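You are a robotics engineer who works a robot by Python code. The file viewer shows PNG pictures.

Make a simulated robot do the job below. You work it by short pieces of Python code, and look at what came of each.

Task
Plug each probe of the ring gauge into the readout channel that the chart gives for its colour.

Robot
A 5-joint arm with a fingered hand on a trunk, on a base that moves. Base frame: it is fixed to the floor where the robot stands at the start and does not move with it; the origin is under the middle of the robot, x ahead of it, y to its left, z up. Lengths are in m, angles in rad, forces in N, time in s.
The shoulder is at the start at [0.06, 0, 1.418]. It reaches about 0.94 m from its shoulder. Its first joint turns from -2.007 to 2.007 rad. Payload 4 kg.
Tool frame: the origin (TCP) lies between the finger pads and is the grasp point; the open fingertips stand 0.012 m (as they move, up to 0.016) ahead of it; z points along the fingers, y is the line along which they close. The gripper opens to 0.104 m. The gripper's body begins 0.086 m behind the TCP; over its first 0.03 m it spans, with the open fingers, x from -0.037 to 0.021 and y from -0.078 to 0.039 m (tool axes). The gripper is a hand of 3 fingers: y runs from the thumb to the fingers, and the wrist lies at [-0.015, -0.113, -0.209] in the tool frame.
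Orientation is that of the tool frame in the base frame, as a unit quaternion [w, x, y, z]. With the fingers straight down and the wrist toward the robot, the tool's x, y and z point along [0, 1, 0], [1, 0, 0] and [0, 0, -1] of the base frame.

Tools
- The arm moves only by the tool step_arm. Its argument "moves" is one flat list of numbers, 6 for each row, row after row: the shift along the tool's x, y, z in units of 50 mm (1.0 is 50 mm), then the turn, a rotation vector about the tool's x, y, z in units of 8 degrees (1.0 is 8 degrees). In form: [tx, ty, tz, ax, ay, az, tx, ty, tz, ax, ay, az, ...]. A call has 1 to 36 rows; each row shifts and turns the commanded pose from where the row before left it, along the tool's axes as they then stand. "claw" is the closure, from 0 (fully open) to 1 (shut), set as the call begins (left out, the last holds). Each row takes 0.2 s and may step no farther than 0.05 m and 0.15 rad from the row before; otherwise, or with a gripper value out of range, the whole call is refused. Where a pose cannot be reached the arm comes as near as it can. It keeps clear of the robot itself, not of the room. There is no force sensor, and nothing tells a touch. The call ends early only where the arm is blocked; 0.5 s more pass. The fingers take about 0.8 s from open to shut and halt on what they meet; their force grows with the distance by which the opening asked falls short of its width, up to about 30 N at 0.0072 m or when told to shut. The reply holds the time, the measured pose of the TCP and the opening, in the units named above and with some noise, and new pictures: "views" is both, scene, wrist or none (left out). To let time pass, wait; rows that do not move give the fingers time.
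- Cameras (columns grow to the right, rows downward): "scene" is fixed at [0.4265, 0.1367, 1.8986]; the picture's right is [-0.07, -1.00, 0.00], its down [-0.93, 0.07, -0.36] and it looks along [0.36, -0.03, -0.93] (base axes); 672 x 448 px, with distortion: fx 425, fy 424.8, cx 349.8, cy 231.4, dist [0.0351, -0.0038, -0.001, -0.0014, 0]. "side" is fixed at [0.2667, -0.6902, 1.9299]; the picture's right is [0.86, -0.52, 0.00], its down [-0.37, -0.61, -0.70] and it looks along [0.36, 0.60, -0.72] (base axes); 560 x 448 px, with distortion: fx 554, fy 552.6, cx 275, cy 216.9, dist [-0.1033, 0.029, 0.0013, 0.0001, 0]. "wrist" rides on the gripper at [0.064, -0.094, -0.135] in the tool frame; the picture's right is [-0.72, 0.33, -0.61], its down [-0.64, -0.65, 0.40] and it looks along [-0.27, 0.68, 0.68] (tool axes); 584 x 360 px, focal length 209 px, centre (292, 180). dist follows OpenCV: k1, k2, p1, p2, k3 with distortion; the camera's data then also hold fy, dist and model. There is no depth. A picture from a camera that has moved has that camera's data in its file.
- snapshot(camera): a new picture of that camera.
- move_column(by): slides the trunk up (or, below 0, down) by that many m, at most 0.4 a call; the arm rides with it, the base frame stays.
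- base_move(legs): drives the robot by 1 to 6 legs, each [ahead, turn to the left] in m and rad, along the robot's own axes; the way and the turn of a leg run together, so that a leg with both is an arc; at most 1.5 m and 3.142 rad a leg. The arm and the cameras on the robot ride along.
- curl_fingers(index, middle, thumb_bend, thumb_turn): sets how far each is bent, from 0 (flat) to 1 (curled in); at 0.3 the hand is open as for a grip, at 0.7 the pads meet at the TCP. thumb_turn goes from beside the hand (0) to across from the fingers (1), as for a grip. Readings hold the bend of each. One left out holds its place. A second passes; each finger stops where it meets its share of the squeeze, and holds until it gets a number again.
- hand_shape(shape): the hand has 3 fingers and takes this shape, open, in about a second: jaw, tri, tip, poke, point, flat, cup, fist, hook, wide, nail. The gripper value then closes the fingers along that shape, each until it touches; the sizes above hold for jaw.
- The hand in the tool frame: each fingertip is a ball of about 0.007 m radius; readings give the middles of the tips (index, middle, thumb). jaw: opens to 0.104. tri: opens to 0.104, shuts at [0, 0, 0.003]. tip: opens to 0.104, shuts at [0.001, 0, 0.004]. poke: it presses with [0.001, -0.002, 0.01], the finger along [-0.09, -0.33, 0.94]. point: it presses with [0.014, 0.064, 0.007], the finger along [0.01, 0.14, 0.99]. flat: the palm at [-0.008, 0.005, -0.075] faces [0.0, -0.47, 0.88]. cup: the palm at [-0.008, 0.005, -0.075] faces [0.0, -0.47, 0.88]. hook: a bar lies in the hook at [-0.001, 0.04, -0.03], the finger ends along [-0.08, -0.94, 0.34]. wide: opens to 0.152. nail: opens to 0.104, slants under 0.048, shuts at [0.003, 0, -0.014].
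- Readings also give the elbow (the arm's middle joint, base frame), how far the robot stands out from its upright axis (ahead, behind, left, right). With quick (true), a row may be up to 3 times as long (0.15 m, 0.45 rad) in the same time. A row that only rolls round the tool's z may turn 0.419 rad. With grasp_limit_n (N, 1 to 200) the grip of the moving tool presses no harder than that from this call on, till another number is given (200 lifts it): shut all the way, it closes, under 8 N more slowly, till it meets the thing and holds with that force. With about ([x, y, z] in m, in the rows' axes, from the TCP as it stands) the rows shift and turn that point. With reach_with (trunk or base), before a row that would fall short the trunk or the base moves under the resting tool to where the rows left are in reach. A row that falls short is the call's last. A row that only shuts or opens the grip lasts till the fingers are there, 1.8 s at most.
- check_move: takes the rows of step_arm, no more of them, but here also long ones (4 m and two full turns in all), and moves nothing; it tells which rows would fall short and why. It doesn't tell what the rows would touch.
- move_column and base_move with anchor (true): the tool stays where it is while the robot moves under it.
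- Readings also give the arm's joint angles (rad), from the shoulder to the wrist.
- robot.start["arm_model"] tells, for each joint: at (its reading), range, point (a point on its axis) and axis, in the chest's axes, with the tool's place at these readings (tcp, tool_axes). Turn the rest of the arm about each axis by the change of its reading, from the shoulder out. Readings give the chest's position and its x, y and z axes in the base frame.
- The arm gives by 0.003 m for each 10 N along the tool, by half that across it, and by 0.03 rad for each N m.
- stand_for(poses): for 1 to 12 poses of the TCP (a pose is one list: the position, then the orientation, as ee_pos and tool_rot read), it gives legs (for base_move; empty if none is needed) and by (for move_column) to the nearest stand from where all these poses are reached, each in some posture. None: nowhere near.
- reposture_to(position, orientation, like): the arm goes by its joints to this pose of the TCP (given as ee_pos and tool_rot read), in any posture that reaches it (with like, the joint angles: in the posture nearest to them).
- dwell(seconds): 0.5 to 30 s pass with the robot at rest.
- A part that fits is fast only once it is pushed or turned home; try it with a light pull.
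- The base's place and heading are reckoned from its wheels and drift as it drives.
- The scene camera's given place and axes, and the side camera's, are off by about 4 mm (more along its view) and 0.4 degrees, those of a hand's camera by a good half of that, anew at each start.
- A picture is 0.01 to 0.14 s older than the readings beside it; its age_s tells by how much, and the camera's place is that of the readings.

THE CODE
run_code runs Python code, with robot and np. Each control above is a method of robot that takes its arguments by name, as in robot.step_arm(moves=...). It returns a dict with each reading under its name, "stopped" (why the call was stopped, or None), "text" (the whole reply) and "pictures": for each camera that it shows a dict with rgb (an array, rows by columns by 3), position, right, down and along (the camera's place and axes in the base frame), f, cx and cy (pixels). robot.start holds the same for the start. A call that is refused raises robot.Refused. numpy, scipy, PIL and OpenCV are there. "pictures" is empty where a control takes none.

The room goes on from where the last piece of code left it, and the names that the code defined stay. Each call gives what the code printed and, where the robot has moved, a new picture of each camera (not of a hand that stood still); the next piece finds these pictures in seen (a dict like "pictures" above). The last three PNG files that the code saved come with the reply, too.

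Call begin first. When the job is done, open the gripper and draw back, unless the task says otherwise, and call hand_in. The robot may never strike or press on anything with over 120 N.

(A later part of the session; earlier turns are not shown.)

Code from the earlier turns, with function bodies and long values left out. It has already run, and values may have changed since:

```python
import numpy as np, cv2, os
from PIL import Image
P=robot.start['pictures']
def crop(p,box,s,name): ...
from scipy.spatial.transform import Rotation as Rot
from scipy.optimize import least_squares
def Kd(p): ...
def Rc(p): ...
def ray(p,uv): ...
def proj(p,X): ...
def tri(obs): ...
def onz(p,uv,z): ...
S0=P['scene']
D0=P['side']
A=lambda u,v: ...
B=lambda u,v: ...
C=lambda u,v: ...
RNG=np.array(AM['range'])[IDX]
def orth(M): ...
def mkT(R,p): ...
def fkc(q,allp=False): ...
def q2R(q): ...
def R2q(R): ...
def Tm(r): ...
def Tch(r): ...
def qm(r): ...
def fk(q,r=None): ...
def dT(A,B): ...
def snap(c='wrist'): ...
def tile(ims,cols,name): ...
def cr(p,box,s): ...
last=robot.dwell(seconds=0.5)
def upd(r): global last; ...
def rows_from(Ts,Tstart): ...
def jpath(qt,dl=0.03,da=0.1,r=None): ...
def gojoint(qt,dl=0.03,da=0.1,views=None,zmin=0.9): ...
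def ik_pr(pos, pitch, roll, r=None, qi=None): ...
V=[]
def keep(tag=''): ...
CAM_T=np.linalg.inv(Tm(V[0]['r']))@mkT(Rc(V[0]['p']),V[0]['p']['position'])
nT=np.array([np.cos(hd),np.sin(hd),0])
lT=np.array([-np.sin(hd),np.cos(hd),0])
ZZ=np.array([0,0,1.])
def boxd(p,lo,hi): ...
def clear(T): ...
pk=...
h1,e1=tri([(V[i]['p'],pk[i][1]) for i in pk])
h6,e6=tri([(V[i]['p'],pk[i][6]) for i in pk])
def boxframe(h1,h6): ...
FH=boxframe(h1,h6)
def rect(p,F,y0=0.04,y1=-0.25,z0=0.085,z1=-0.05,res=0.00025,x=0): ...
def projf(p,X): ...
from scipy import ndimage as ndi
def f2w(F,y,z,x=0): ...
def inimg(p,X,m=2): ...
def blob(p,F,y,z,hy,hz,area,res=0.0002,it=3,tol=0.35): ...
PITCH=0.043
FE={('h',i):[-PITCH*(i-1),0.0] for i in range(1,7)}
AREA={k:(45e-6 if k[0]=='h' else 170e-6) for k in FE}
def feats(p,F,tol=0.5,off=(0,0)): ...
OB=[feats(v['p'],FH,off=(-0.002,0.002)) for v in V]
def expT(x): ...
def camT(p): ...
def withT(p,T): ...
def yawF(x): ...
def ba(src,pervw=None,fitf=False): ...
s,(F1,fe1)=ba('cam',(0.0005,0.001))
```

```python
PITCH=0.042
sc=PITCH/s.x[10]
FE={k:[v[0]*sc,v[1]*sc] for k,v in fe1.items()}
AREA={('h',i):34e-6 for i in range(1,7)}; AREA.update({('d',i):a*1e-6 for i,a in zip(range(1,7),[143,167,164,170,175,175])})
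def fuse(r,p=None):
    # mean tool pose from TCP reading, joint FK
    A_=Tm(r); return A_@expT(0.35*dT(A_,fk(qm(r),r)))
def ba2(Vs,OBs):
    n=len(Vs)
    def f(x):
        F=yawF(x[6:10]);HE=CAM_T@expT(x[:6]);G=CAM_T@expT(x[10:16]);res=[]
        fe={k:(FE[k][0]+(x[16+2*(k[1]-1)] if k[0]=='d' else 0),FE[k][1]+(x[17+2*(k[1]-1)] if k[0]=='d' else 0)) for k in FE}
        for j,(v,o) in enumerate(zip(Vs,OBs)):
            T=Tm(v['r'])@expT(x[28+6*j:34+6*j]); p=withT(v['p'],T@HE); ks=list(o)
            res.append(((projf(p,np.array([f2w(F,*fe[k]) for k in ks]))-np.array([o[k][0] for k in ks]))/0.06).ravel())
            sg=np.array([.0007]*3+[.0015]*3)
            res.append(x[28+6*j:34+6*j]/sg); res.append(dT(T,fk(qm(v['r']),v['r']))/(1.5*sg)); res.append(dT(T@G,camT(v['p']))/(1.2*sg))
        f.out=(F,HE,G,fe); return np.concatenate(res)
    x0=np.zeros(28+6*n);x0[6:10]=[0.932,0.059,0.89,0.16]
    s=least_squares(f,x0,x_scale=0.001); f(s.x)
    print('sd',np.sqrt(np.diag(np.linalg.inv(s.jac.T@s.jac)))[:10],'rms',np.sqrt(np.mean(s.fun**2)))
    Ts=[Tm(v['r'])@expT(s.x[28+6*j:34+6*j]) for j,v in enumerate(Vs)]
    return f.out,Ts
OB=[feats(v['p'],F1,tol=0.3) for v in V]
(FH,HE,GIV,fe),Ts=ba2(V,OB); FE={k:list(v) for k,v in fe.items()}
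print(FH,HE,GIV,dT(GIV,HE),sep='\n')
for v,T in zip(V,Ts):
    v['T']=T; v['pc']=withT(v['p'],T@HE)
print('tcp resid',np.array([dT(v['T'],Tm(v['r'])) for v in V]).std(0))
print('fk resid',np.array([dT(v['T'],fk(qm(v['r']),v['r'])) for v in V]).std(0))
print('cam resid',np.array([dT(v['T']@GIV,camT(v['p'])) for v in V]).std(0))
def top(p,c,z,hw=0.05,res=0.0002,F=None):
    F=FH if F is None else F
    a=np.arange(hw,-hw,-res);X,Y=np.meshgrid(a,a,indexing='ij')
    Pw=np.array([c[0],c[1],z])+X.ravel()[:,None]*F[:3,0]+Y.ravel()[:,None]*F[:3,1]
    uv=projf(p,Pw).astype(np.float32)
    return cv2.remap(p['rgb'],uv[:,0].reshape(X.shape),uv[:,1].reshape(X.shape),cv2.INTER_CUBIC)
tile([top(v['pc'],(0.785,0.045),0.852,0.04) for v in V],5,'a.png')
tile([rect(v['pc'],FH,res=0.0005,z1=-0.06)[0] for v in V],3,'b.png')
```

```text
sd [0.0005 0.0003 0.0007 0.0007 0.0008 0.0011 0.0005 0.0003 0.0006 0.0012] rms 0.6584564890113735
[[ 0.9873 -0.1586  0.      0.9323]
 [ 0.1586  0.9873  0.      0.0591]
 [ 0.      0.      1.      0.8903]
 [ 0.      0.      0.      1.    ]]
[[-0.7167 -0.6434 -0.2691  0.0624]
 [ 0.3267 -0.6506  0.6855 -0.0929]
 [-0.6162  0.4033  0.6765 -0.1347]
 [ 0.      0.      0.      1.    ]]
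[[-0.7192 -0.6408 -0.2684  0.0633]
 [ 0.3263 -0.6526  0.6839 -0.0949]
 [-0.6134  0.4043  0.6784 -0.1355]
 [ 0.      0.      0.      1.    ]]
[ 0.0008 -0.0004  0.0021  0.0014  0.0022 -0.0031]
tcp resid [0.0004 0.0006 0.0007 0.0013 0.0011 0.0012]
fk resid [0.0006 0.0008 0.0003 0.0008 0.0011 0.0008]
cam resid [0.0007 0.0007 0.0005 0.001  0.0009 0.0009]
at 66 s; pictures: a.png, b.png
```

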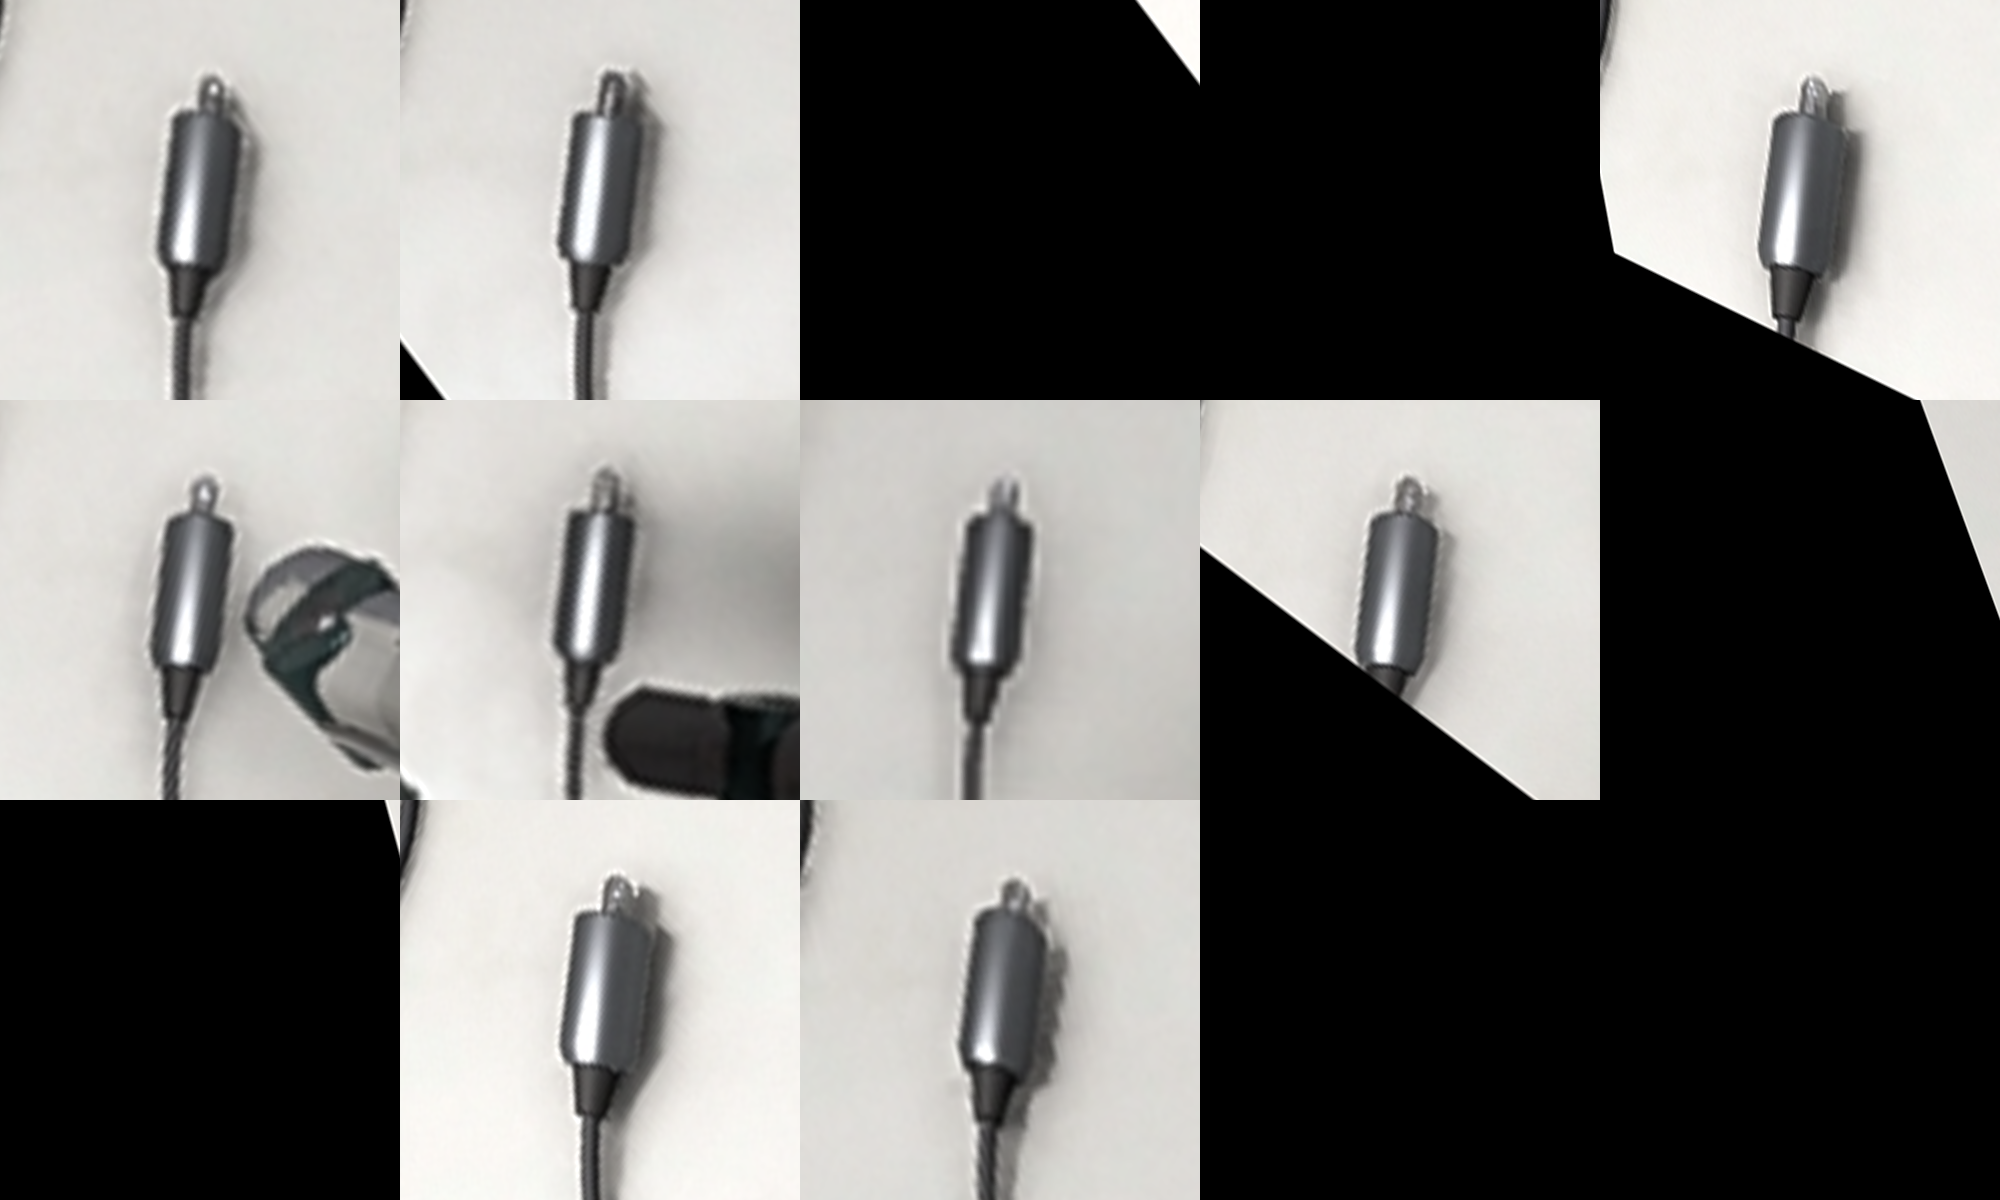

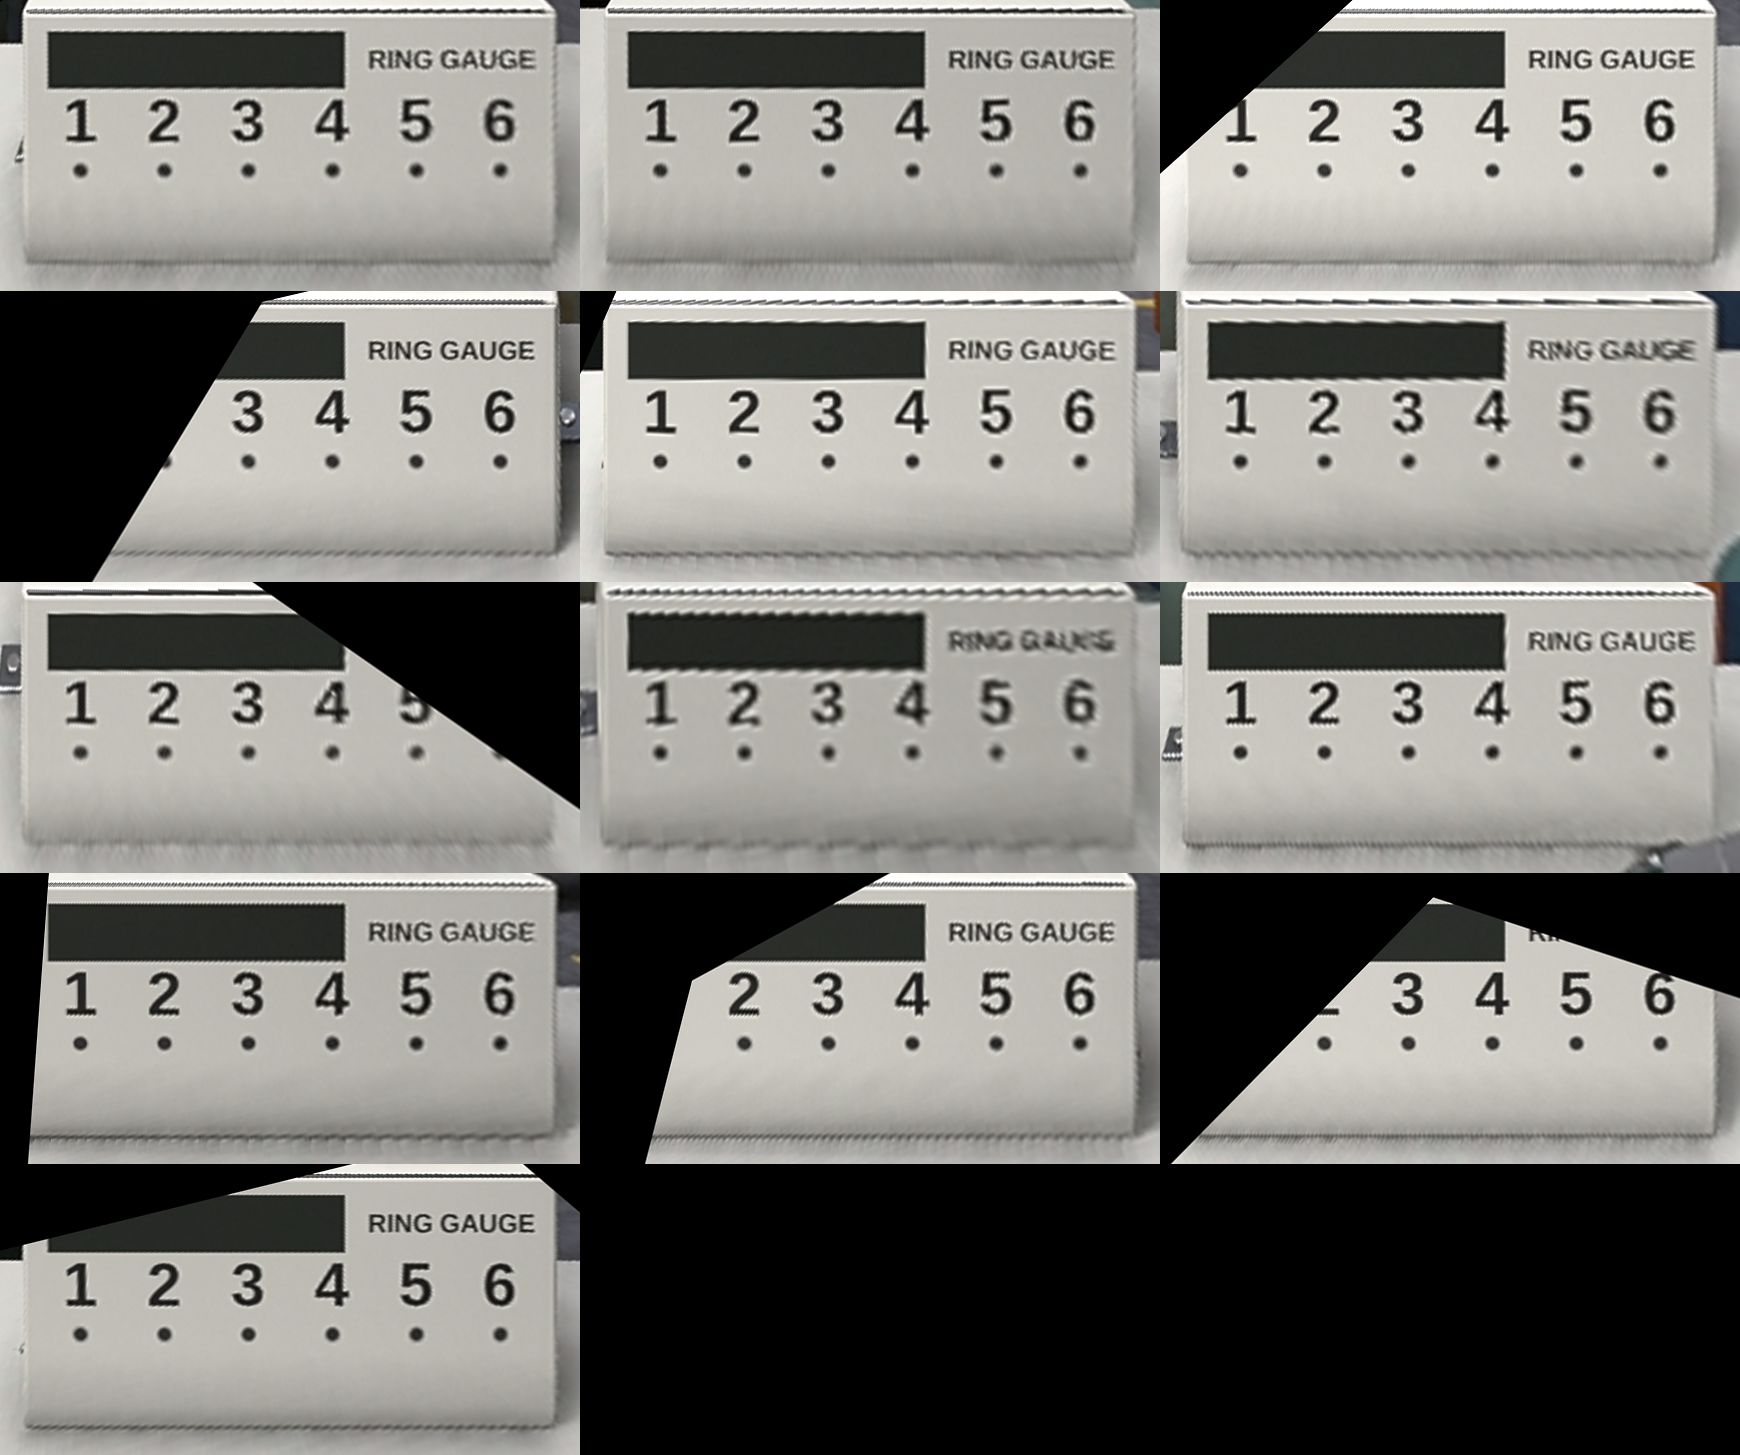

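```python
ZT=FH[2,3]-0.0455
PM=dict(R=0.007,L=0.030,rp=0.0026,Lp=0.009,c0=0.0045,c1=0.0027,Lc=0.010)
def unit(v): v=np.asarray(v,float); return v/np.linalg.norm(v)
def sil(cam,o,a,pm):
    # returns list of (point, outward normal, label) on the outline; o = centre of body front face, a = axis
    out=[]; v=cam-o; vp=v-(v@a)*a; D=np.linalg.norm(vp); e1=vp/D; e2=np.cross(a,e1)
    def side(s,r,lab):
        for sg in(-1,1):
            n=e1*r/D+sg*e2*np.sqrt(1-(r/D)**2); out.append((o+a*s+n*r,n,lab+('+' if sg>0 else '-')))
    for s_ in np.linspace(-0.002,-pm['L']+0.002,10): side(s_,pm['R'],'b')
    for t in (0.45,0.6,0.75,0.9): side(-pm['L']-t*pm['Lc'],pm['c0']+t*(pm['c1']-pm['c0']),'c')
    c=o+a*(pm['Lp']-pm['rp']); w=unit(cam-c); f=unit(a-(a@w)*w); g=np.cross(w,f)
    for th in np.radians(np.arange(-90,91,22.5)):
        n=np.cos(th)*f+np.sin(th)*g; out.append((c+n*pm['rp'],n,'t'))
    behind=(v@a)<0
    for th in np.radians([-70,-55,-40,40,55,70]):
        n=(1 if behind else -1)*np.cos(th)*e1+np.sin(th)*e2; tg=np.cross(a,n); X=o+n*pm['R']; nn=unit(np.cross(tg,cam-X)); nn*=np.sign(nn@a); out.append((X,nn,'f'))
    for th in np.radians([-70,-55,55,70]):
        n=(-1 if (cam-(o-a*pm['L']))@a<0 else 1)*np.cos(th)*e1+np.sin(th)*e2; tg=np.cross(a,n); X=o-a*pm['L']+n*pm['R']; nn=unit(np.cross(tg,cam-X)); nn*=-np.sign(nn@a); out.append((X,nn,'r'))
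    return out
def silpx(p,o,a,pm):
    S=sil(np.array(p['position']),o,a,pm);X=np.array([s[0] for s in S]);N=np.array([s[1] for s in S])
    uv=projf(p,X)
    cam=np.array(p['position']); tg=np.cross(N,X-cam); tg/=np.linalg.norm(tg,axis=1)[:,None]
    t2=projf(p,X+1e-4*tg)-uv; n2=np.c_[t2[:,1],-t2[:,0]]; n2/=np.linalg.norm(n2,axis=1)[:,None]+1e-12
    sg=np.sign(((projf(p,X+1e-4*N)-uv)*n2).sum(1)); return uv,n2*sg[:,None],[s[2] for s in S]
def edges(p,uv,n2,rng=2.0,thr=12,mask=None):
    g=p.get('gray'); 
    if g is None: g=p['gray']=ndi.spline_filter(p['rgb'].astype(float).mean(2),3)
    ts=np.arange(-rng,rng+.01,0.1); Q=uv[:,None,:]+ts[None,:,None]*n2[:,None,:]
    smp=lambda Q:ndi.map_coordinates(g,[Q[...,1],Q[...,0]],order=3,prefilter=False,mode='nearest')
    G=smp(Q+0.5*n2[:,None,:])-smp(Q-0.5*n2[:,None,:]); k=(G*np.exp(-0.25*(ts/rng)**2)).argmax(1); gm=G[np.arange(len(uv)),k]
    h,w=g.shape; ok=(gm>thr)&(k>0)&(k<len(ts)-1)&(uv[:,0]>3)&(uv[:,0]<w-4)&(uv[:,1]>3)&(uv[:,1]<h-4)
    if mask is not None:
        ii=np.clip(np.round(uv).astype(int),0,[w-1,h-1]); ok&=~mask[ii[:,1],ii[:,0]]
    return uv+ts[k][:,None]*n2,ok,gm
# hand mask from the survey (hand is the same in all views)
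st=np.array([v['p']['rgb'].astype(float).mean(2) for v in V]); 
HM=np.zeros((360,584),np.uint8); cv2.fillPoly(HM,[np.array([(278,205),(300,170),(345,135),(370,127),(430,145),(520,160),(584,165),(584,360),(462,360),(455,325),(410,295),(380,245),(318,280),(270,272),(253,250),(265,233),(298,232),(300,212),(285,215)])],1); HM=HM>0
def axv(yaw,pit): return np.array([np.cos(yaw)*np.cos(pit),np.sin(yaw)*np.cos(pit),np.sin(pit)])
def overlay(p,o,a,pm=None,s=10,hw=36,E=None,ok=None):
    pm=pm or PM; uv,n2,lab=silpx(p,o,a,pm); c=np.round(projf(p,o-a*0.012)[0]).astype(int); box=(c[0]-hw,c[1]-hw,c[0]+hw,c[1]+hw); im=cr(p,box,s).copy()
    for k,u in enumerate(uv): cv2.circle(im,tuple(np.round((u-box[:2]+.5)*s-.5).astype(int)),2,(255,0,0) if ok is None or ok[k] else (0,0,255),-1)
    return im
def fitplug_multi(ps,x0,fitpm=False,masks=None,rngs=(3,2,1.2,1.2),fixz=None):
    x=np.r_[x0,[PM[k] for k in('R','L','rp','Lp','c0','c1')]]
    def un(x):
        pm=dict(PM); 
        if fitpm: pm.update(zip(('R','L','rp','Lp','c0','c1'),x[5:]))
        return x[:3],axv(x[3],x[4]),pm
    xi=x.copy()
    for rng in rngs:
        o,a,pm=un(x);EE=[]
        for j,p in enumerate(ps):
            uv,n2,lab=silpx(p,o,a,pm);E,ok,gm=edges(p,uv,n2,rng,mask=HM if masks is None else masks[j]);EE.append((E,n2,ok))
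        def f(x):
            o,a,pm=un(x);res=[(x[5:]-xi[5:])/0.01]
            if fixz is not None: res.append([(x[2]-fixz)/0.00005,x[4]/0.002])
            for p,(E,n2,ok) in zip(ps,EE):
                if ok.any(): res.append((((silpx(p,o,a,pm)[0]-E)*n2).sum(1))[ok]/0.2)
            return np.concatenate(res)
        s=least_squares(f,x,x_scale=np.r_[[.001]*3,.03,.03,[.001]*6],loss='soft_l1');x=s.x
    return x,np.median(np.abs(s.fun))*0.2,len(s.fun)
PL={}
for name,c in dict(Y=(0.803,0.046),G=(0.789,-0.064),R=(0.80,-0.134),B=(0.834,-0.166)).items():
    ims=[top(V[i]['pc'],c,0.852,0.04,0.00025) for i in (0,4,10,11,12)]; PL[name]=ims
tile(sum(PL.values(),[]),5,'a.png')
```

```text
at 66 s; pictures: a.png
```

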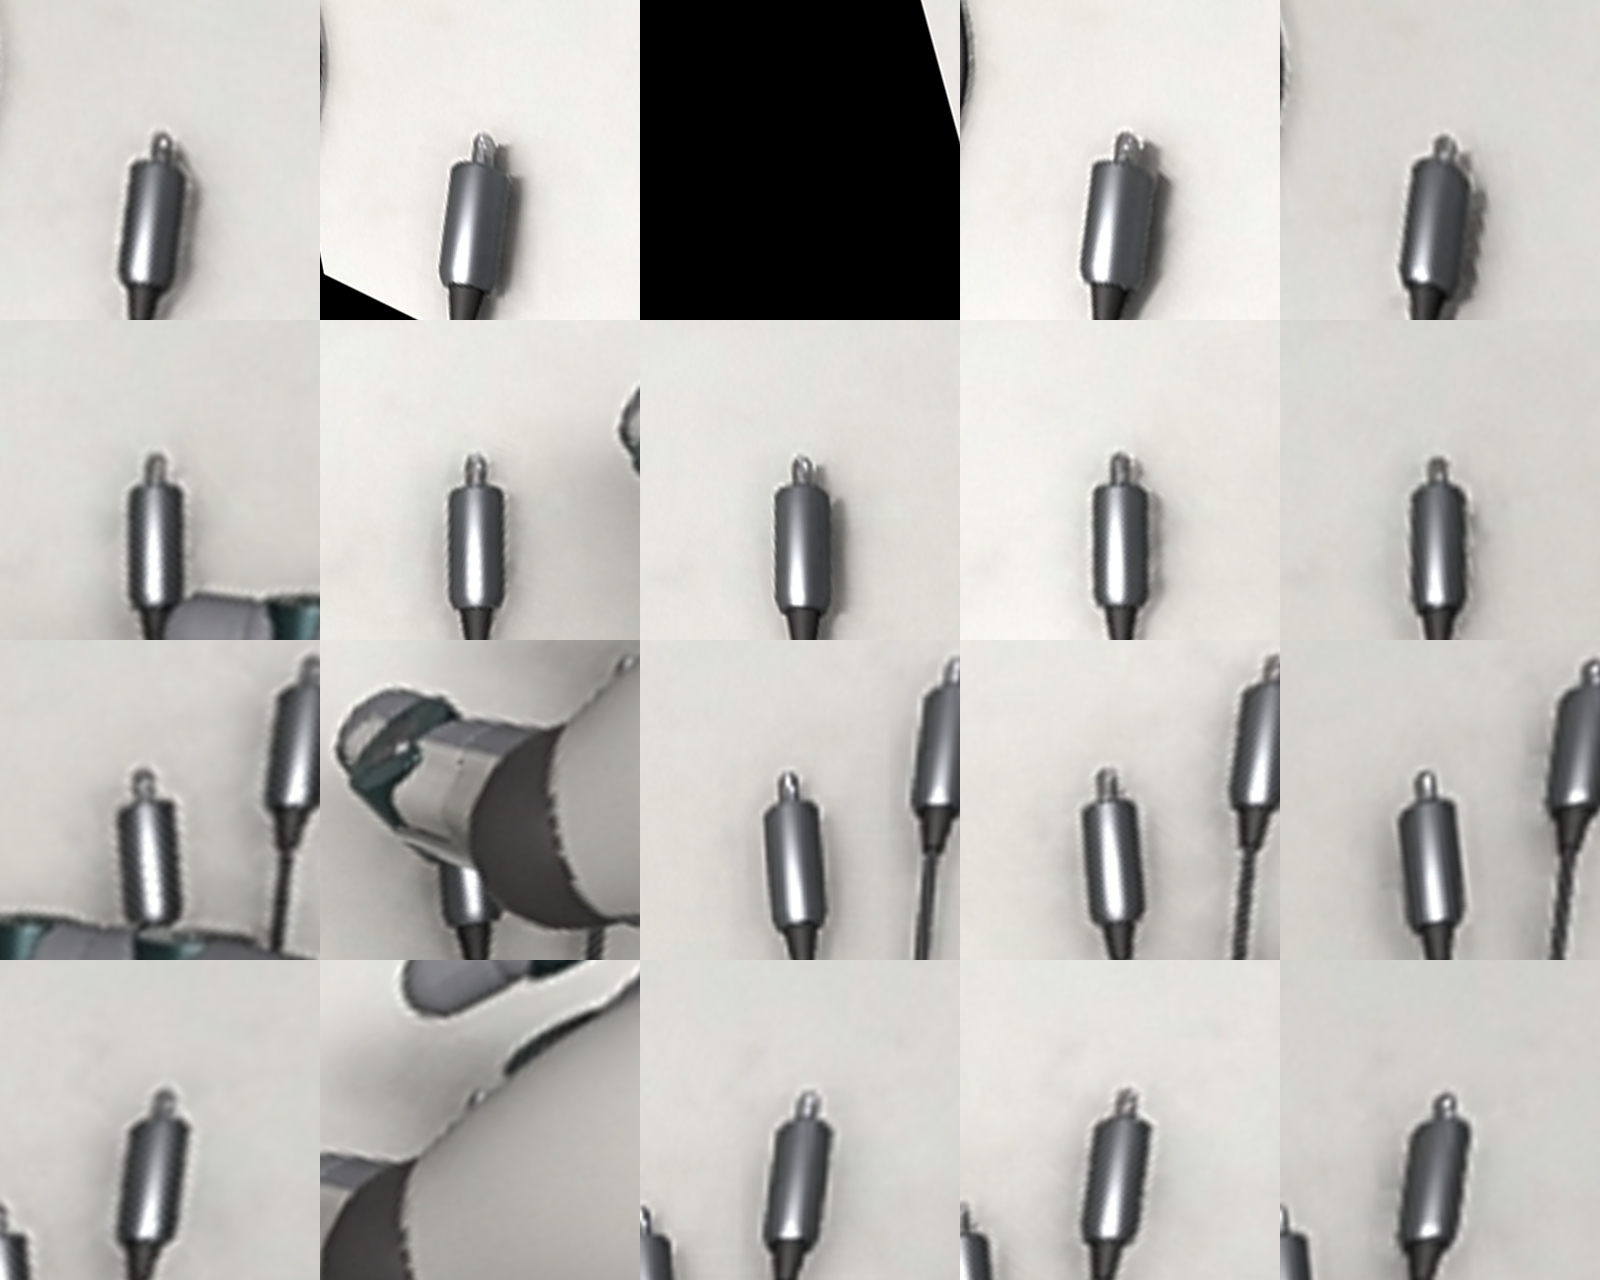

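```python
YF=np.arctan2(FH[1,0],FH[0,0]); PL={}; ims=[]
for name,(c,yw) in dict(Y=((0.8015,0.046),-6),G=((0.7865,-0.0635),0),R=((0.7985,-0.1305),4),B=((0.8345,-0.1675),-7)).items():
    ps=[v['pc'] for v in V]
    x,e,n=fitplug_multi(ps,[c[0],c[1],0.852,YF+np.radians(yw),0],fitpm=True,rngs=(2,1.5,1.2)); PL[name]=x
    print(name,x[:3],np.degrees([x[3]-YF,x[4]]),x[5:]*1000,e,n)
    pm=dict(PM);pm.update(zip(('R','L','rp','Lp','c0','c1'),x[5:]))
    for i in (10,11,12): ims.append(overlay(V[i]['pc'],x[:3],axv(x[3],x[4]),pm,s=6))
tile(ims,3,'a.png'); print(ZT)
```

```text
Y [0.8014 0.0472 0.8473] [-6.9588 -0.4259] [ 7.0011 28.0474  2.6288 10.1432  4.4383  2.8935] 0.10534689523452084 391
G [ 0.7873 -0.064   0.8465] [ 0.1833 -0.3769] [ 6.9988 28.4845  2.5714 10.0974  4.5294  2.7634] 0.10951831727745445 450
R [ 0.7989 -0.1324  0.847 ] [ 4.4191 -0.5439] [ 6.9945 28.1983  2.5578 10.2476  4.5656  2.79  ] 0.10615442330935838 291
B [ 0.8342 -0.1687  0.8465] [-7.7366 -0.4252] [ 6.9387 27.6639  2.651  10.3002  4.5712  2.9587] 0.10362357997645905 327
0.8447845951949606
at 66 s; pictures: a.png
```

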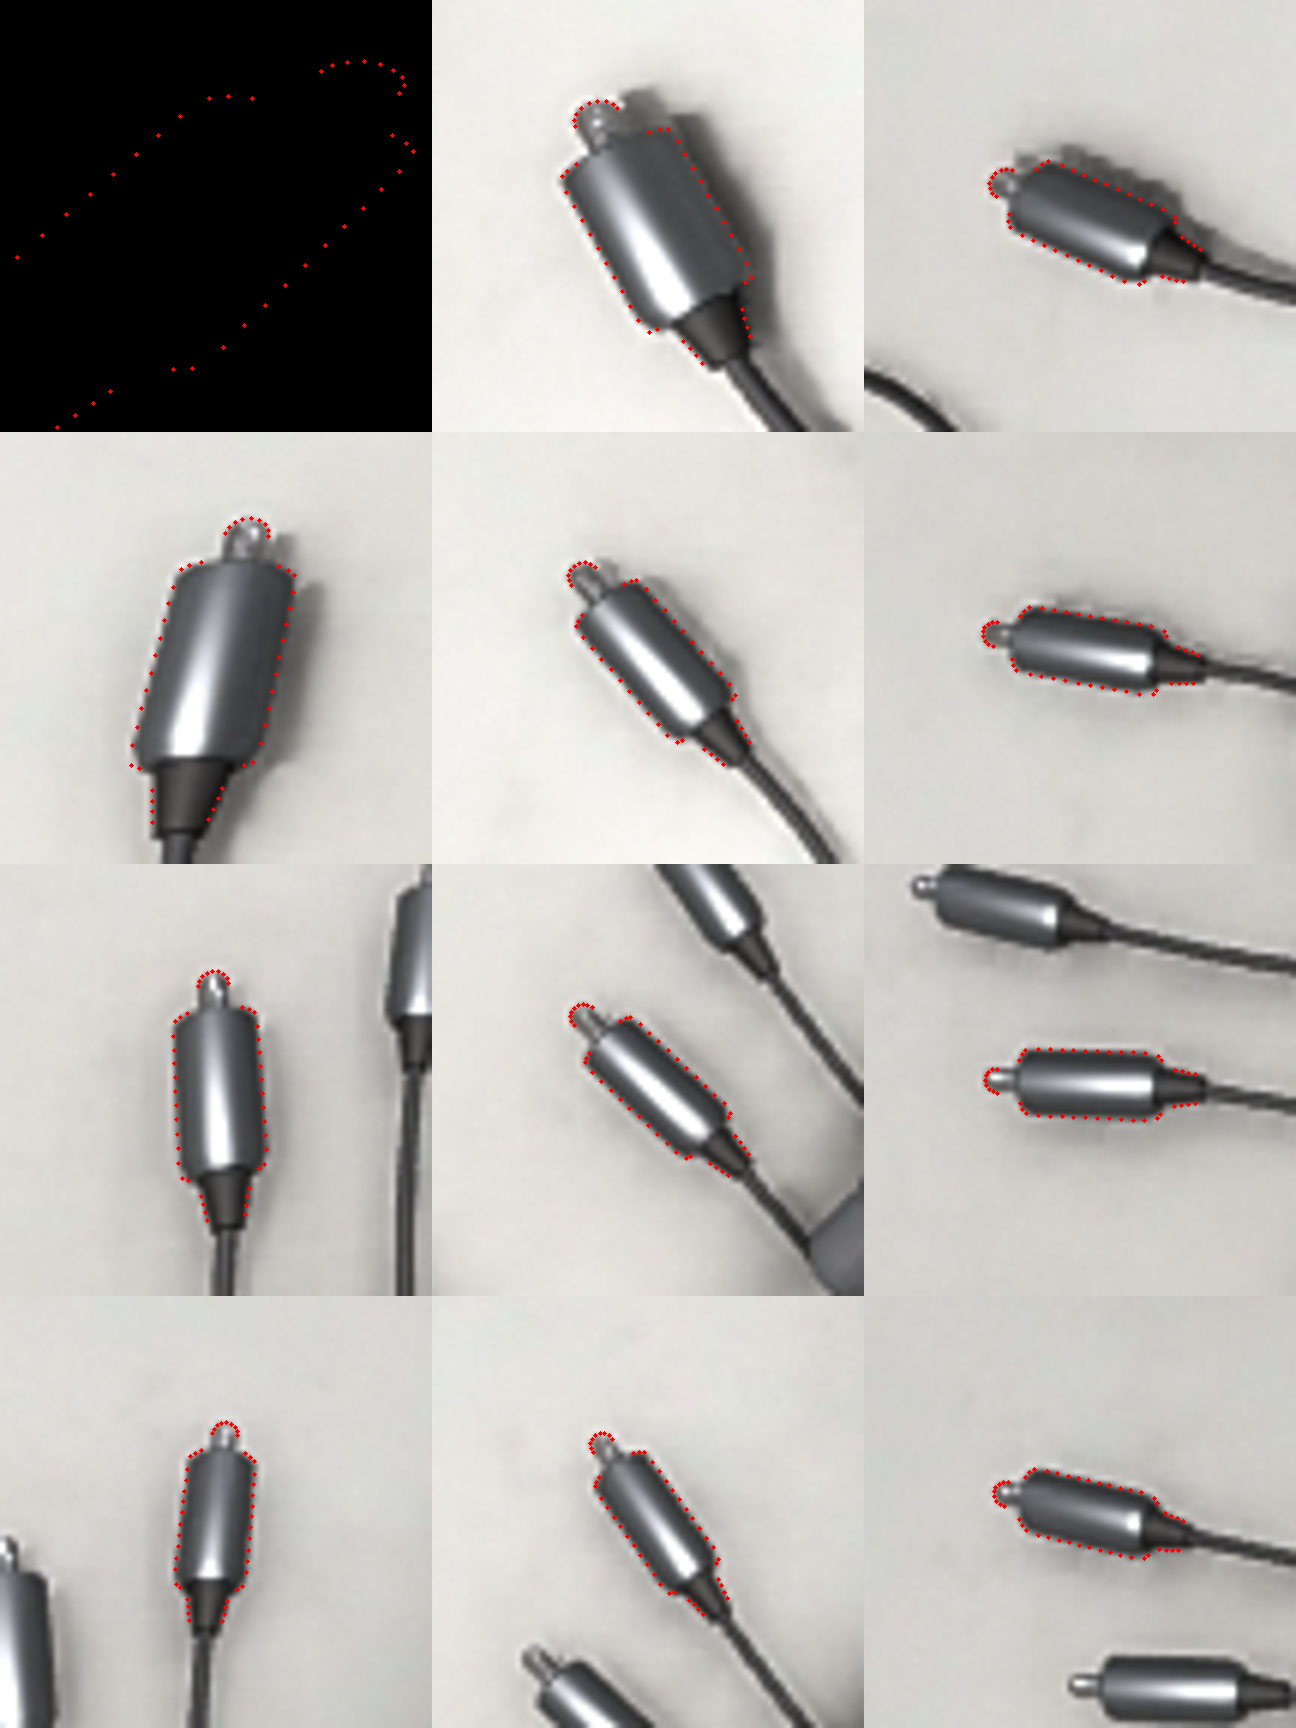

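```python
PM.update(L=0.0282,rp=0.0026,Lp=0.0102,c0=0.00455,c1=0.00285)
ZT=0.8398
w2b=lambda X:(np.linalg.inv(FH)@np.r_[X,1])[:3]
for k,x in PL.items(): print(k,w2b(x[:3]))
print('edge', [w2b(onz(V[12]['pc'],uv,ZT)) for uv in [(468,10),(461,130),(441,350)]])
print('corners scene',[w2b(onz(S0,uv,ZT)) for uv in [(196,179),(220,390),(661,286),(569,104)]])
print('corner side',w2b(onz(D0,(128,223),ZT)))
print('leg foot',[w2b(onz(D0,uv,0)) for uv in [(176,376),(187,376)]])
W0=P['wrist']
for z in(0.15,0.2,0.25,0.3): print(z,'shelf edge side',w2b(onz(D0,(180,330),z)),w2b(onz(D0,(275,445),z)),'wrist',w2b(onz(W0,(0,297),z)),w2b(onz(W0,(200,352),z)))
Image.fromarray(cr(V[12]['p'],(400,0,584,360),3)).save('a.png')
Image.fromarray(cr(D0,(0,200,330,448),4)).save('b.png')
```

```text
Y [-0.1311  0.0091 -0.043 ]
G [-0.1626 -0.0985 -0.0437]
R [-0.162  -0.1679 -0.0433]
B [-0.1329 -0.2093 -0.0438]
edge [array([-0.4083, -0.3612, -0.0505]), array([-0.4116, -0.2049, -0.0505]), array([-0.4102,  0.0242, -0.0505])]
corners scene [array([ 0.1621,  0.4446, -0.0505]), array([-0.4037,  0.446 , -0.0505]), array([-0.4101, -0.6635, -0.0505]), array([ 0.159 , -0.6674, -0.0505])]
corner side [-0.4138  0.4199 -0.0505]
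leg foot [array([-0.4034,  0.3963, -0.8903]), array([-0.3707,  0.3694, -0.8903])]
0.15 shelf edge side [-0.3147  0.4674 -0.7403] [-0.3237 -0.0977 -0.7403] wrist [-0.2976  0.3311 -0.7403] [-0.3084 -0.2507 -0.7403]
0.2 shelf edge side [-0.3277  0.4364 -0.6903] [-0.3364 -0.1127 -0.6903] wrist [-0.3217  0.3204 -0.6903] [-0.3319 -0.2284 -0.6903]
0.25 shelf edge side [-0.3407  0.4055 -0.6403] [-0.3491 -0.1278 -0.6403] wrist [-0.3458  0.3097 -0.6403] [-0.3554 -0.2061 -0.6403]
0.3 shelf edge side [-0.3536  0.3746 -0.5903] [-0.3618 -0.1429 -0.5903] wrist [-0.3699  0.299  -0.5903] [-0.3789 -0.1839 -0.5903]
at 66 s; pictures: a.png, b.png
```

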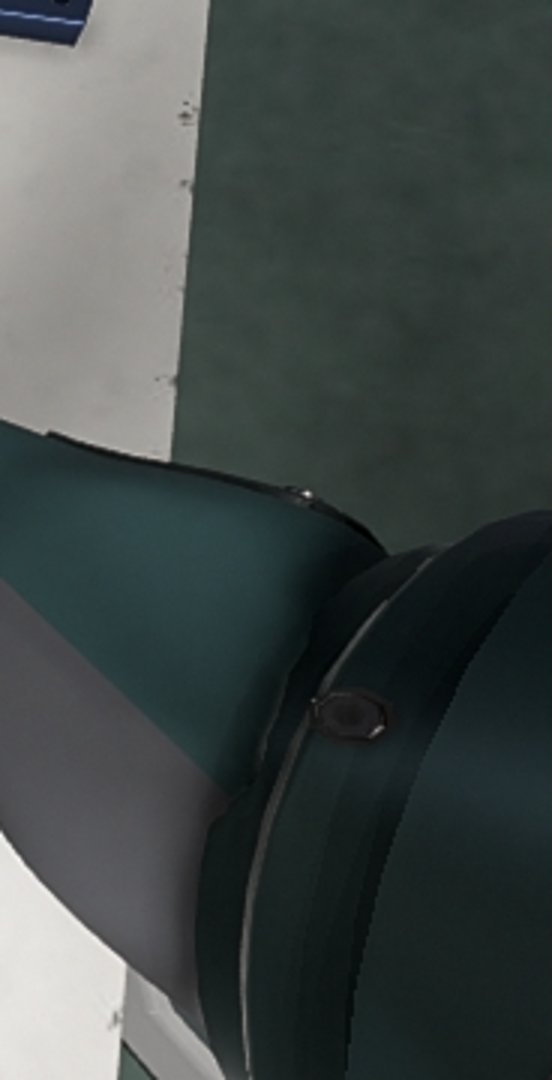

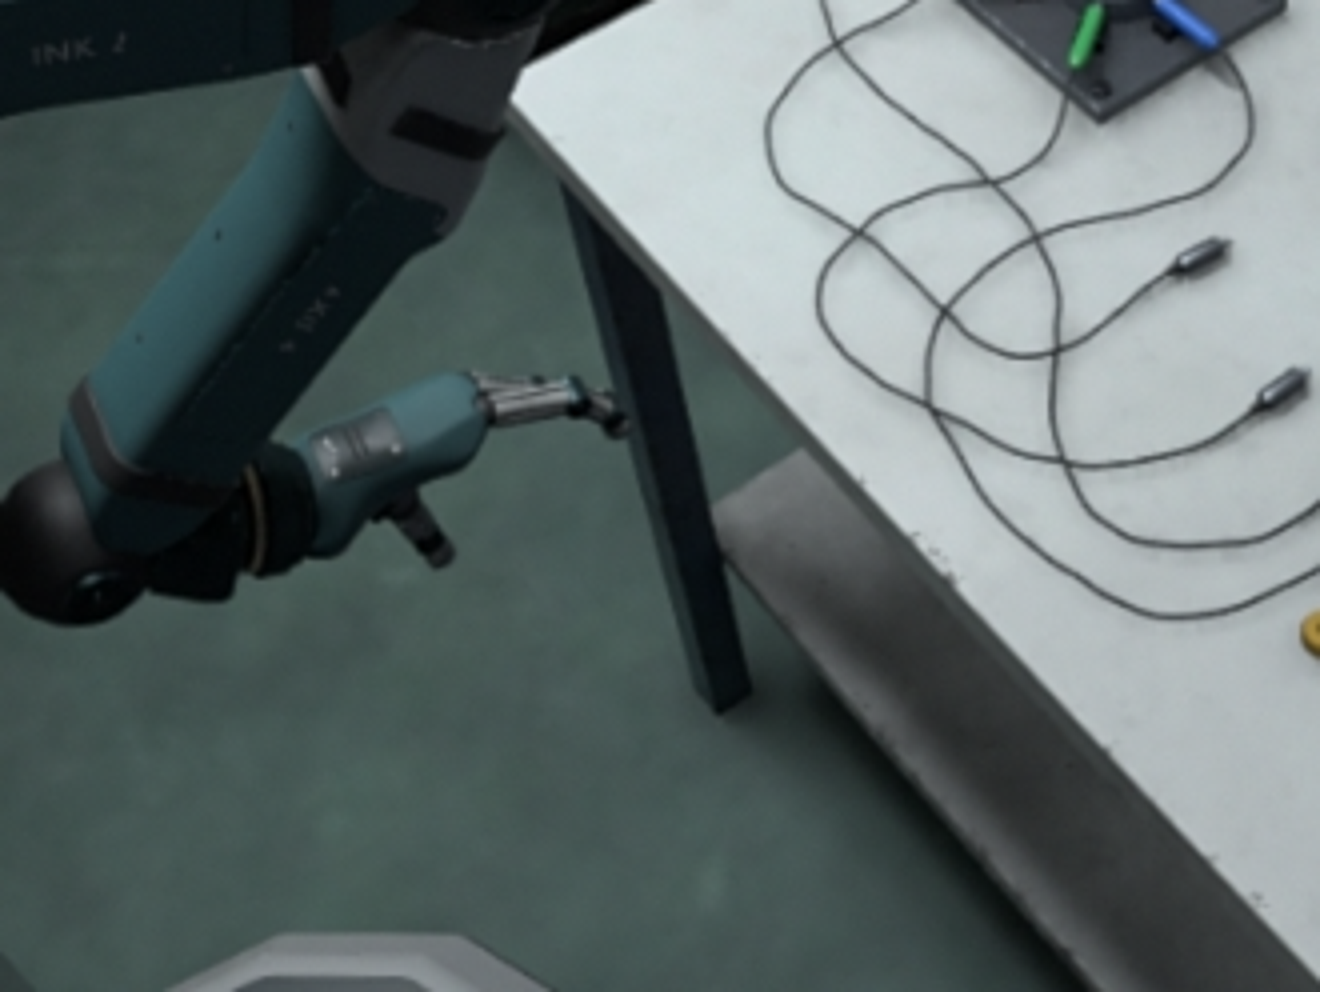

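```python
def fake(bx,by,hd_,zc):
    c=f2w(FH,by,0,bx); Rz=Rot.from_rotvec([0,0,YF+hd_]).as_matrix()
    return {'chest position':[c[0],c[1],zc],'chest axes':Rz.T.tolist()}
LO=RNG[:,0]+0.01;HI=RNG[:,1]-0.01; LO[2]=0.15
GP=np.array([0,0,0.003])
def graspT(g,a,phi,psi):
    rt=unit(np.cross(a,ZZ)); up=np.cross(rt,a)
    R=np.array([np.cos(phi)*a+np.sin(phi)*up,rt,np.sin(phi)*a-np.cos(phi)*up]).T
    R=Rot.from_rotvec(a*psi).as_matrix()@R   # psi>0: fingers' side lower
    return mkT(R,g-R@GP)
def ik_grasp(g,a,r,psi=0.0,phi=None):
    def f(x):
        Tt=graspT(g,a,x[5] if phi is None else phi,psi if phi is None else x[5]); d=dT(Tt,fk(x[:5],r)); return np.r_[d[:3],0.3*d[3:]]
    s=least_squares(f,[0.7,1.4,0.8,-0.1,0.9,0.8 if phi is None else 0],bounds=(np.r_[LO,-1.5],np.r_[HI,1.5]))
    return s.x[:5],s.x[5],np.abs(s.fun).max()
for by in (0.30,0.34,0.38,0.50):
    r=fake(-0.72,by,0,1.12); print('by',by)
    for k,sock in zip('YGRB',(2,4,5,1)):
        x=PL[k];a=axv(x[3],0);g=x[:3]-0.018*a
        q,phi,e=ik_grasp(g,a,r); phi_=min(phi,np.radians(58))
        q,psi,e=ik_grasp(g,a,r,phi=phi_)
        q2,psi2,e2=ik_grasp(f2w(FH,-PITCH*(sock-1),0,-0.015),FH[:3,0],r,phi=phi_)
        print(' ',k,'phi %.1f psi %.1f'%(np.degrees(phi_),np.degrees(psi)),q,round(e,4),'| ins psi %.1f'%np.degrees(psi2),q2,round(e2,4))
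```

```text
by 0.3
  Y phi 58.0 psi 28.3 [ 0.5736  0.8191  2.0832 -0.6134  1.7015] 0.0 | ins psi 21.5 [ 0.5384  0.9362  1.5838 -0.2876  1.5662] 0.0
  G phi 52.3 psi 0.0 [ 0.7578  0.9111  1.979  -0.8091  1.1354] 0.0 | ins psi 14.0 [ 0.6347  1.0271  1.3552 -0.1431  1.3613] 0.0
  R phi 36.0 psi 0.0 [ 0.831   0.9046  1.7242 -0.3558  0.8793] 0.0 | ins psi 17.6 [0.6779 1.1554 0.9331 0.4058 1.1931] 0.0
  B phi 58.0 psi 3.5 [ 0.8386  1.0573  1.6248 -0.6341  1.2628] 0.0 | ins psi 25.8 [ 0.4856  0.8953  1.6556 -0.2817  1.6501] 0.0
by 0.34
  Y phi 58.0 psi 23.9 [ 0.6316  0.8508  2.0175 -0.6154  1.6115] 0.0 | ins psi 17.2 [ 0.5856  0.9813  1.5057 -0.2943  1.4873] 0.0
  G phi 46.4 psi 0.0 [ 0.802   0.908   1.8657 -0.6197  1.0504] 0.0 | ins psi 12.9 [0.6758 1.0915 1.1655 0.0495 1.2605] 0.0
  R phi 32.9 psi 0.0 [ 0.8685  0.9527  1.5794 -0.227   0.8224] 0.0 | ins psi 17.1 [0.7158 1.3202 0.5874 0.6205 1.1265] 0.0
  B phi 55.7 psi 0.0 [ 0.8746  1.1053  1.498  -0.5655  1.181 ] 0.0 | ins psi 21.7 [ 0.5364  0.9287  1.5703 -0.2323  1.5455] 0.0
by 0.38
  Y phi 58.0 psi 19.3 [ 0.685   0.8878  1.9442 -0.6197  1.5248] 0.0 | ins psi 12.7 [ 0.63    1.0331  1.4168 -0.3024  1.4088] 0.0
  G phi 41.9 psi 0.0 [ 0.8424  0.9306  1.7364 -0.4597  0.9799] 0.0 | ins psi 12.2 [0.714  1.1895 0.929  0.2395 1.1804] 0.0
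  R phi 30.4 psi 0.0 [ 0.9029  1.0152  1.4173 -0.1015  0.7718] 0.0 | ins psi 14.4 [0.7531 1.5109 0.2149 0.7789 1.0522] 0.0085
  B phi 50.6 psi 0.0 [ 0.9075  1.1461  1.3322 -0.3766  1.1123] 0.0 | ins psi 18.6 [ 0.5843  0.9666  1.444  -0.1028  1.4266] 0.0
by 0.5
  Y phi 58.0 psi 4.3 [ 0.8195  1.035   1.6722 -0.6503  1.2746] 0.0 | ins psi -3.5 [ 0.7463  1.2486  1.0541 -0.3358  1.1619] 0.0
  G phi 32.8 psi 0.0 [ 0.9443  1.1062  1.2413 -0.0409  0.8196] 0.0 | ins psi 2.5 [0.8206 1.55   0.2148 0.529  0.9329] 0.0217
  R phi 24.5 psi -0.0 [0.9904 1.3551 0.6709 0.3582 0.6483] 0.0 | ins psi -1.9 [0.8575 1.5467 0.2148 0.5084 0.7947] 0.0463
  B phi 40.8 psi -0.0 [0.9913 1.588  0.3128 0.319  0.9621] 0.0 | ins psi 13.2 [0.7085 1.1841 0.9271 0.2725 1.1823] 0.0
at 66 s; pictures: none, as the robot has not moved
```

```python
FB=FH.copy(); FB[2,3]=ZT
qt,e=ik_pr(np.array([0.70,-0.05,1.02]),np.radians(55),1.3); r=gojoint(qt)
qt,e=ik_pr(np.array([0.47,-0.05,1.15]),np.radians(40),1.0); print(qt,e); r=gojoint(qt)
def basepose():
    c=np.array(last['chest position']); h=np.arctan2(last['chest axes'][0][1],last['chest axes'][0][0]); b=w2b(c); return b[0],b[1],h-YF
bx,by,bh=basepose(); print(bx,by,bh,last['robot x, y, heading'])
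tx,ty=-0.80,0.32
ang=np.arctan2(ty-by,tx-bx); dist=np.hypot(ty-by,tx-bx)
r=upd(robot.base_move(legs=[[0,float(ang-bh)],[float(dist),0],[0,float(-ang)]])); print(r['text']); print(basepose())
print({k:v for k,v in r['pictures']['scene'].items() if k!='rgb'})
```

```text
[ 0.2118  0.6758  2.5646 -0.9653  1.    ] 0.007571176797530388
-0.9281275901889153 0.09070047946274556 -0.15929589265626565 [-0.001, 0.0028, -0.005]
time_s: 78.0
ee_pos: [0.5605, 0.2891, 1.148]
tool_rot: [-0.161, 0.869, 0.355, 0.305]
gripper_width: 0.0304
shape: tip
bend: [0.57, 0.93, 0.58, 1.0]
fingertips: [[0.0001, 0.0225, 0.0033], [-0.0089, -0.0039, -0.0462], [0.0001, -0.0245, 0.0029]]
joint angles: [0.213, 0.672, 0.0, 2.56, 0.0, -0.958, 1.005]
elbow: [0.3799, 0.2553, 1.6631]
trunk travel left (down, up): [-0.931, 0.059]
robot x, y, heading: [0.0804, 0.2503, 0.183]
stands out: [0.506, 0.286, 0.326, 0.326]
chest position: [0.0802, 0.2519, 1.4178]
chest axes: [[0.983, 0.1839, 0.0], [-0.1839, 0.983, -0.0001], [0.0, 0.0002, 1.0]]
(np.float64(-0.8106889190815687), np.float64(0.32554531872590764), np.float64(0.02564664448548165))
{'position': array([0.4265, 0.1367, 1.8986]), 'right': array([-0.0711, -0.9975,  0.    ]), 'down': array([-0.9302,  0.0663, -0.3609]), 'along': array([ 0.36  , -0.0257, -0.9326]), 'f': 425.0, 'cx': 349.8, 'cy': 231.4, 'fy': 424.8, 'dist': array([ 0.0351, -0.0038, -0.001 , -0.0014,  0.    ]), 'model': 'radial', 'age_s': 0.097}
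at 78 s; pictures: scene, wrist, side
```

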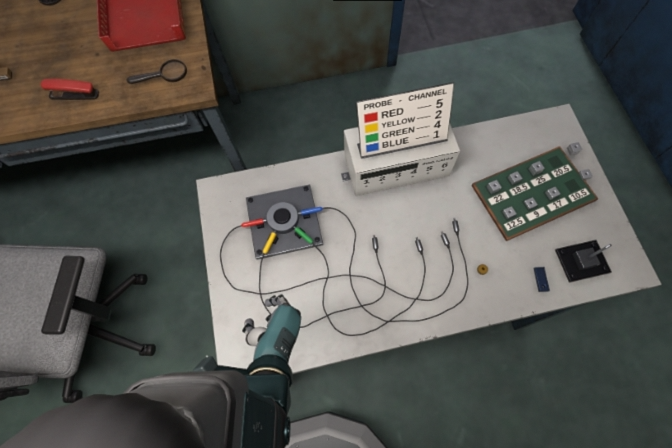

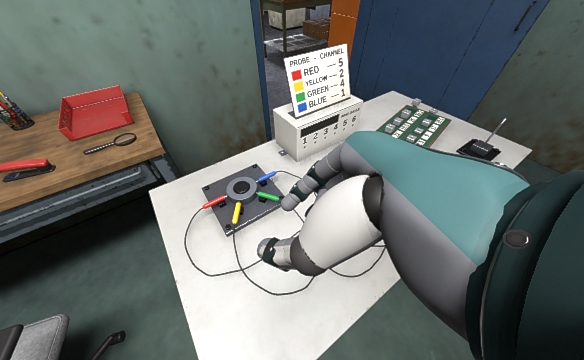

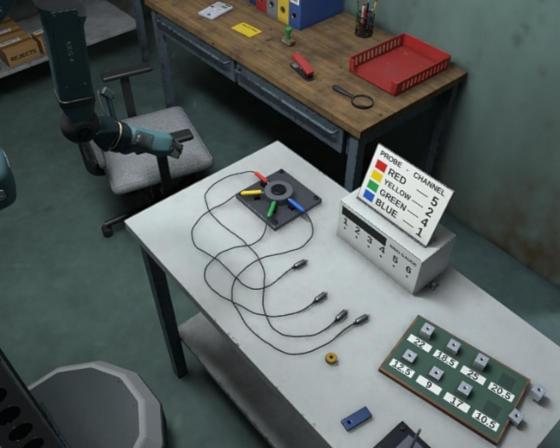

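```python
FH0=FH.copy()
PLB={k:(w2b(x[:3]),x[3]-YF) for k,x in PL.items()}
def setFH(F):
    global FH,FB,YF,nT,lT
    FH=F;FB=F.copy();FB[2,3]=F[2,3]-0.0505;YF=np.arctan2(F[1,0],F[0,0]);nT=F[:3,0];lT=F[:3,1]
b2w=lambda X:(FH@np.r_[X,1])[:3]
setFH(FH)
rf=dict(last); rf['chest position']=list(np.array(last['chest position'])-[0,0,0.29])
q,psi,e=ik_grasp(b2w([-0.16,-0.06,0.06]),nT,rf,phi=np.radians(45)); print(q,np.degrees(psi),e,clear(fk(q,rf)))
r=gojoint(q); print(last['ee_pos'])
r=upd(robot.move_column(by=-0.29)); print(r['text'])
upd(robot.dwell(seconds=0.6))
p=keep('loc'); 
pc=withT(p,fuse(last)@HE)
Image.fromarray(rect(pc,FH,res=0.0004,y0=0.06,y1=-0.27,z0=0.1,z1=-0.07)[0]).save('a.png')
```

```text
[ 0.6619  0.7666  1.6113 -0.0149  1.3087] 16.44393474363255 3.5629937888970176e-10 (np.float64(0.151), np.float64(0.186), np.float64(0.096))
[0.7836, -0.0286, 1.241]
time_s: 85.5
ee_pos: [0.7836, -0.0268, 0.9511]
tool_rot: [-0.162, 0.916, 0.019, 0.367]
gripper_width: 0.0304
shape: tip
bend: [0.57, 0.93, 0.58, 1.0]
fingertips: [[0.0001, 0.0225, 0.0033], [-0.0089, -0.0039, -0.0462], [0.0001, -0.0245, 0.0029]]
joint angles: [0.663, 0.771, 0.0, 1.604, 0.0, -0.012, 1.309]
elbow: [0.3705, 0.1398, 1.3462]
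trunk travel left (down, up): [-0.641, 0.349]
robot x, y, heading: [0.0804, 0.2503, 0.185]
stands out: [0.655, 0.286, 0.326, 0.46]
chest position: [0.0805, 0.2513, 1.1275]
chest axes: [[0.9827, 0.1851, 0.0], [-0.1851, 0.9827, -0.0001], [0.0, 0.0001, 1.0]]
at 86 s; pictures: scene, wrist, side, a.png
```

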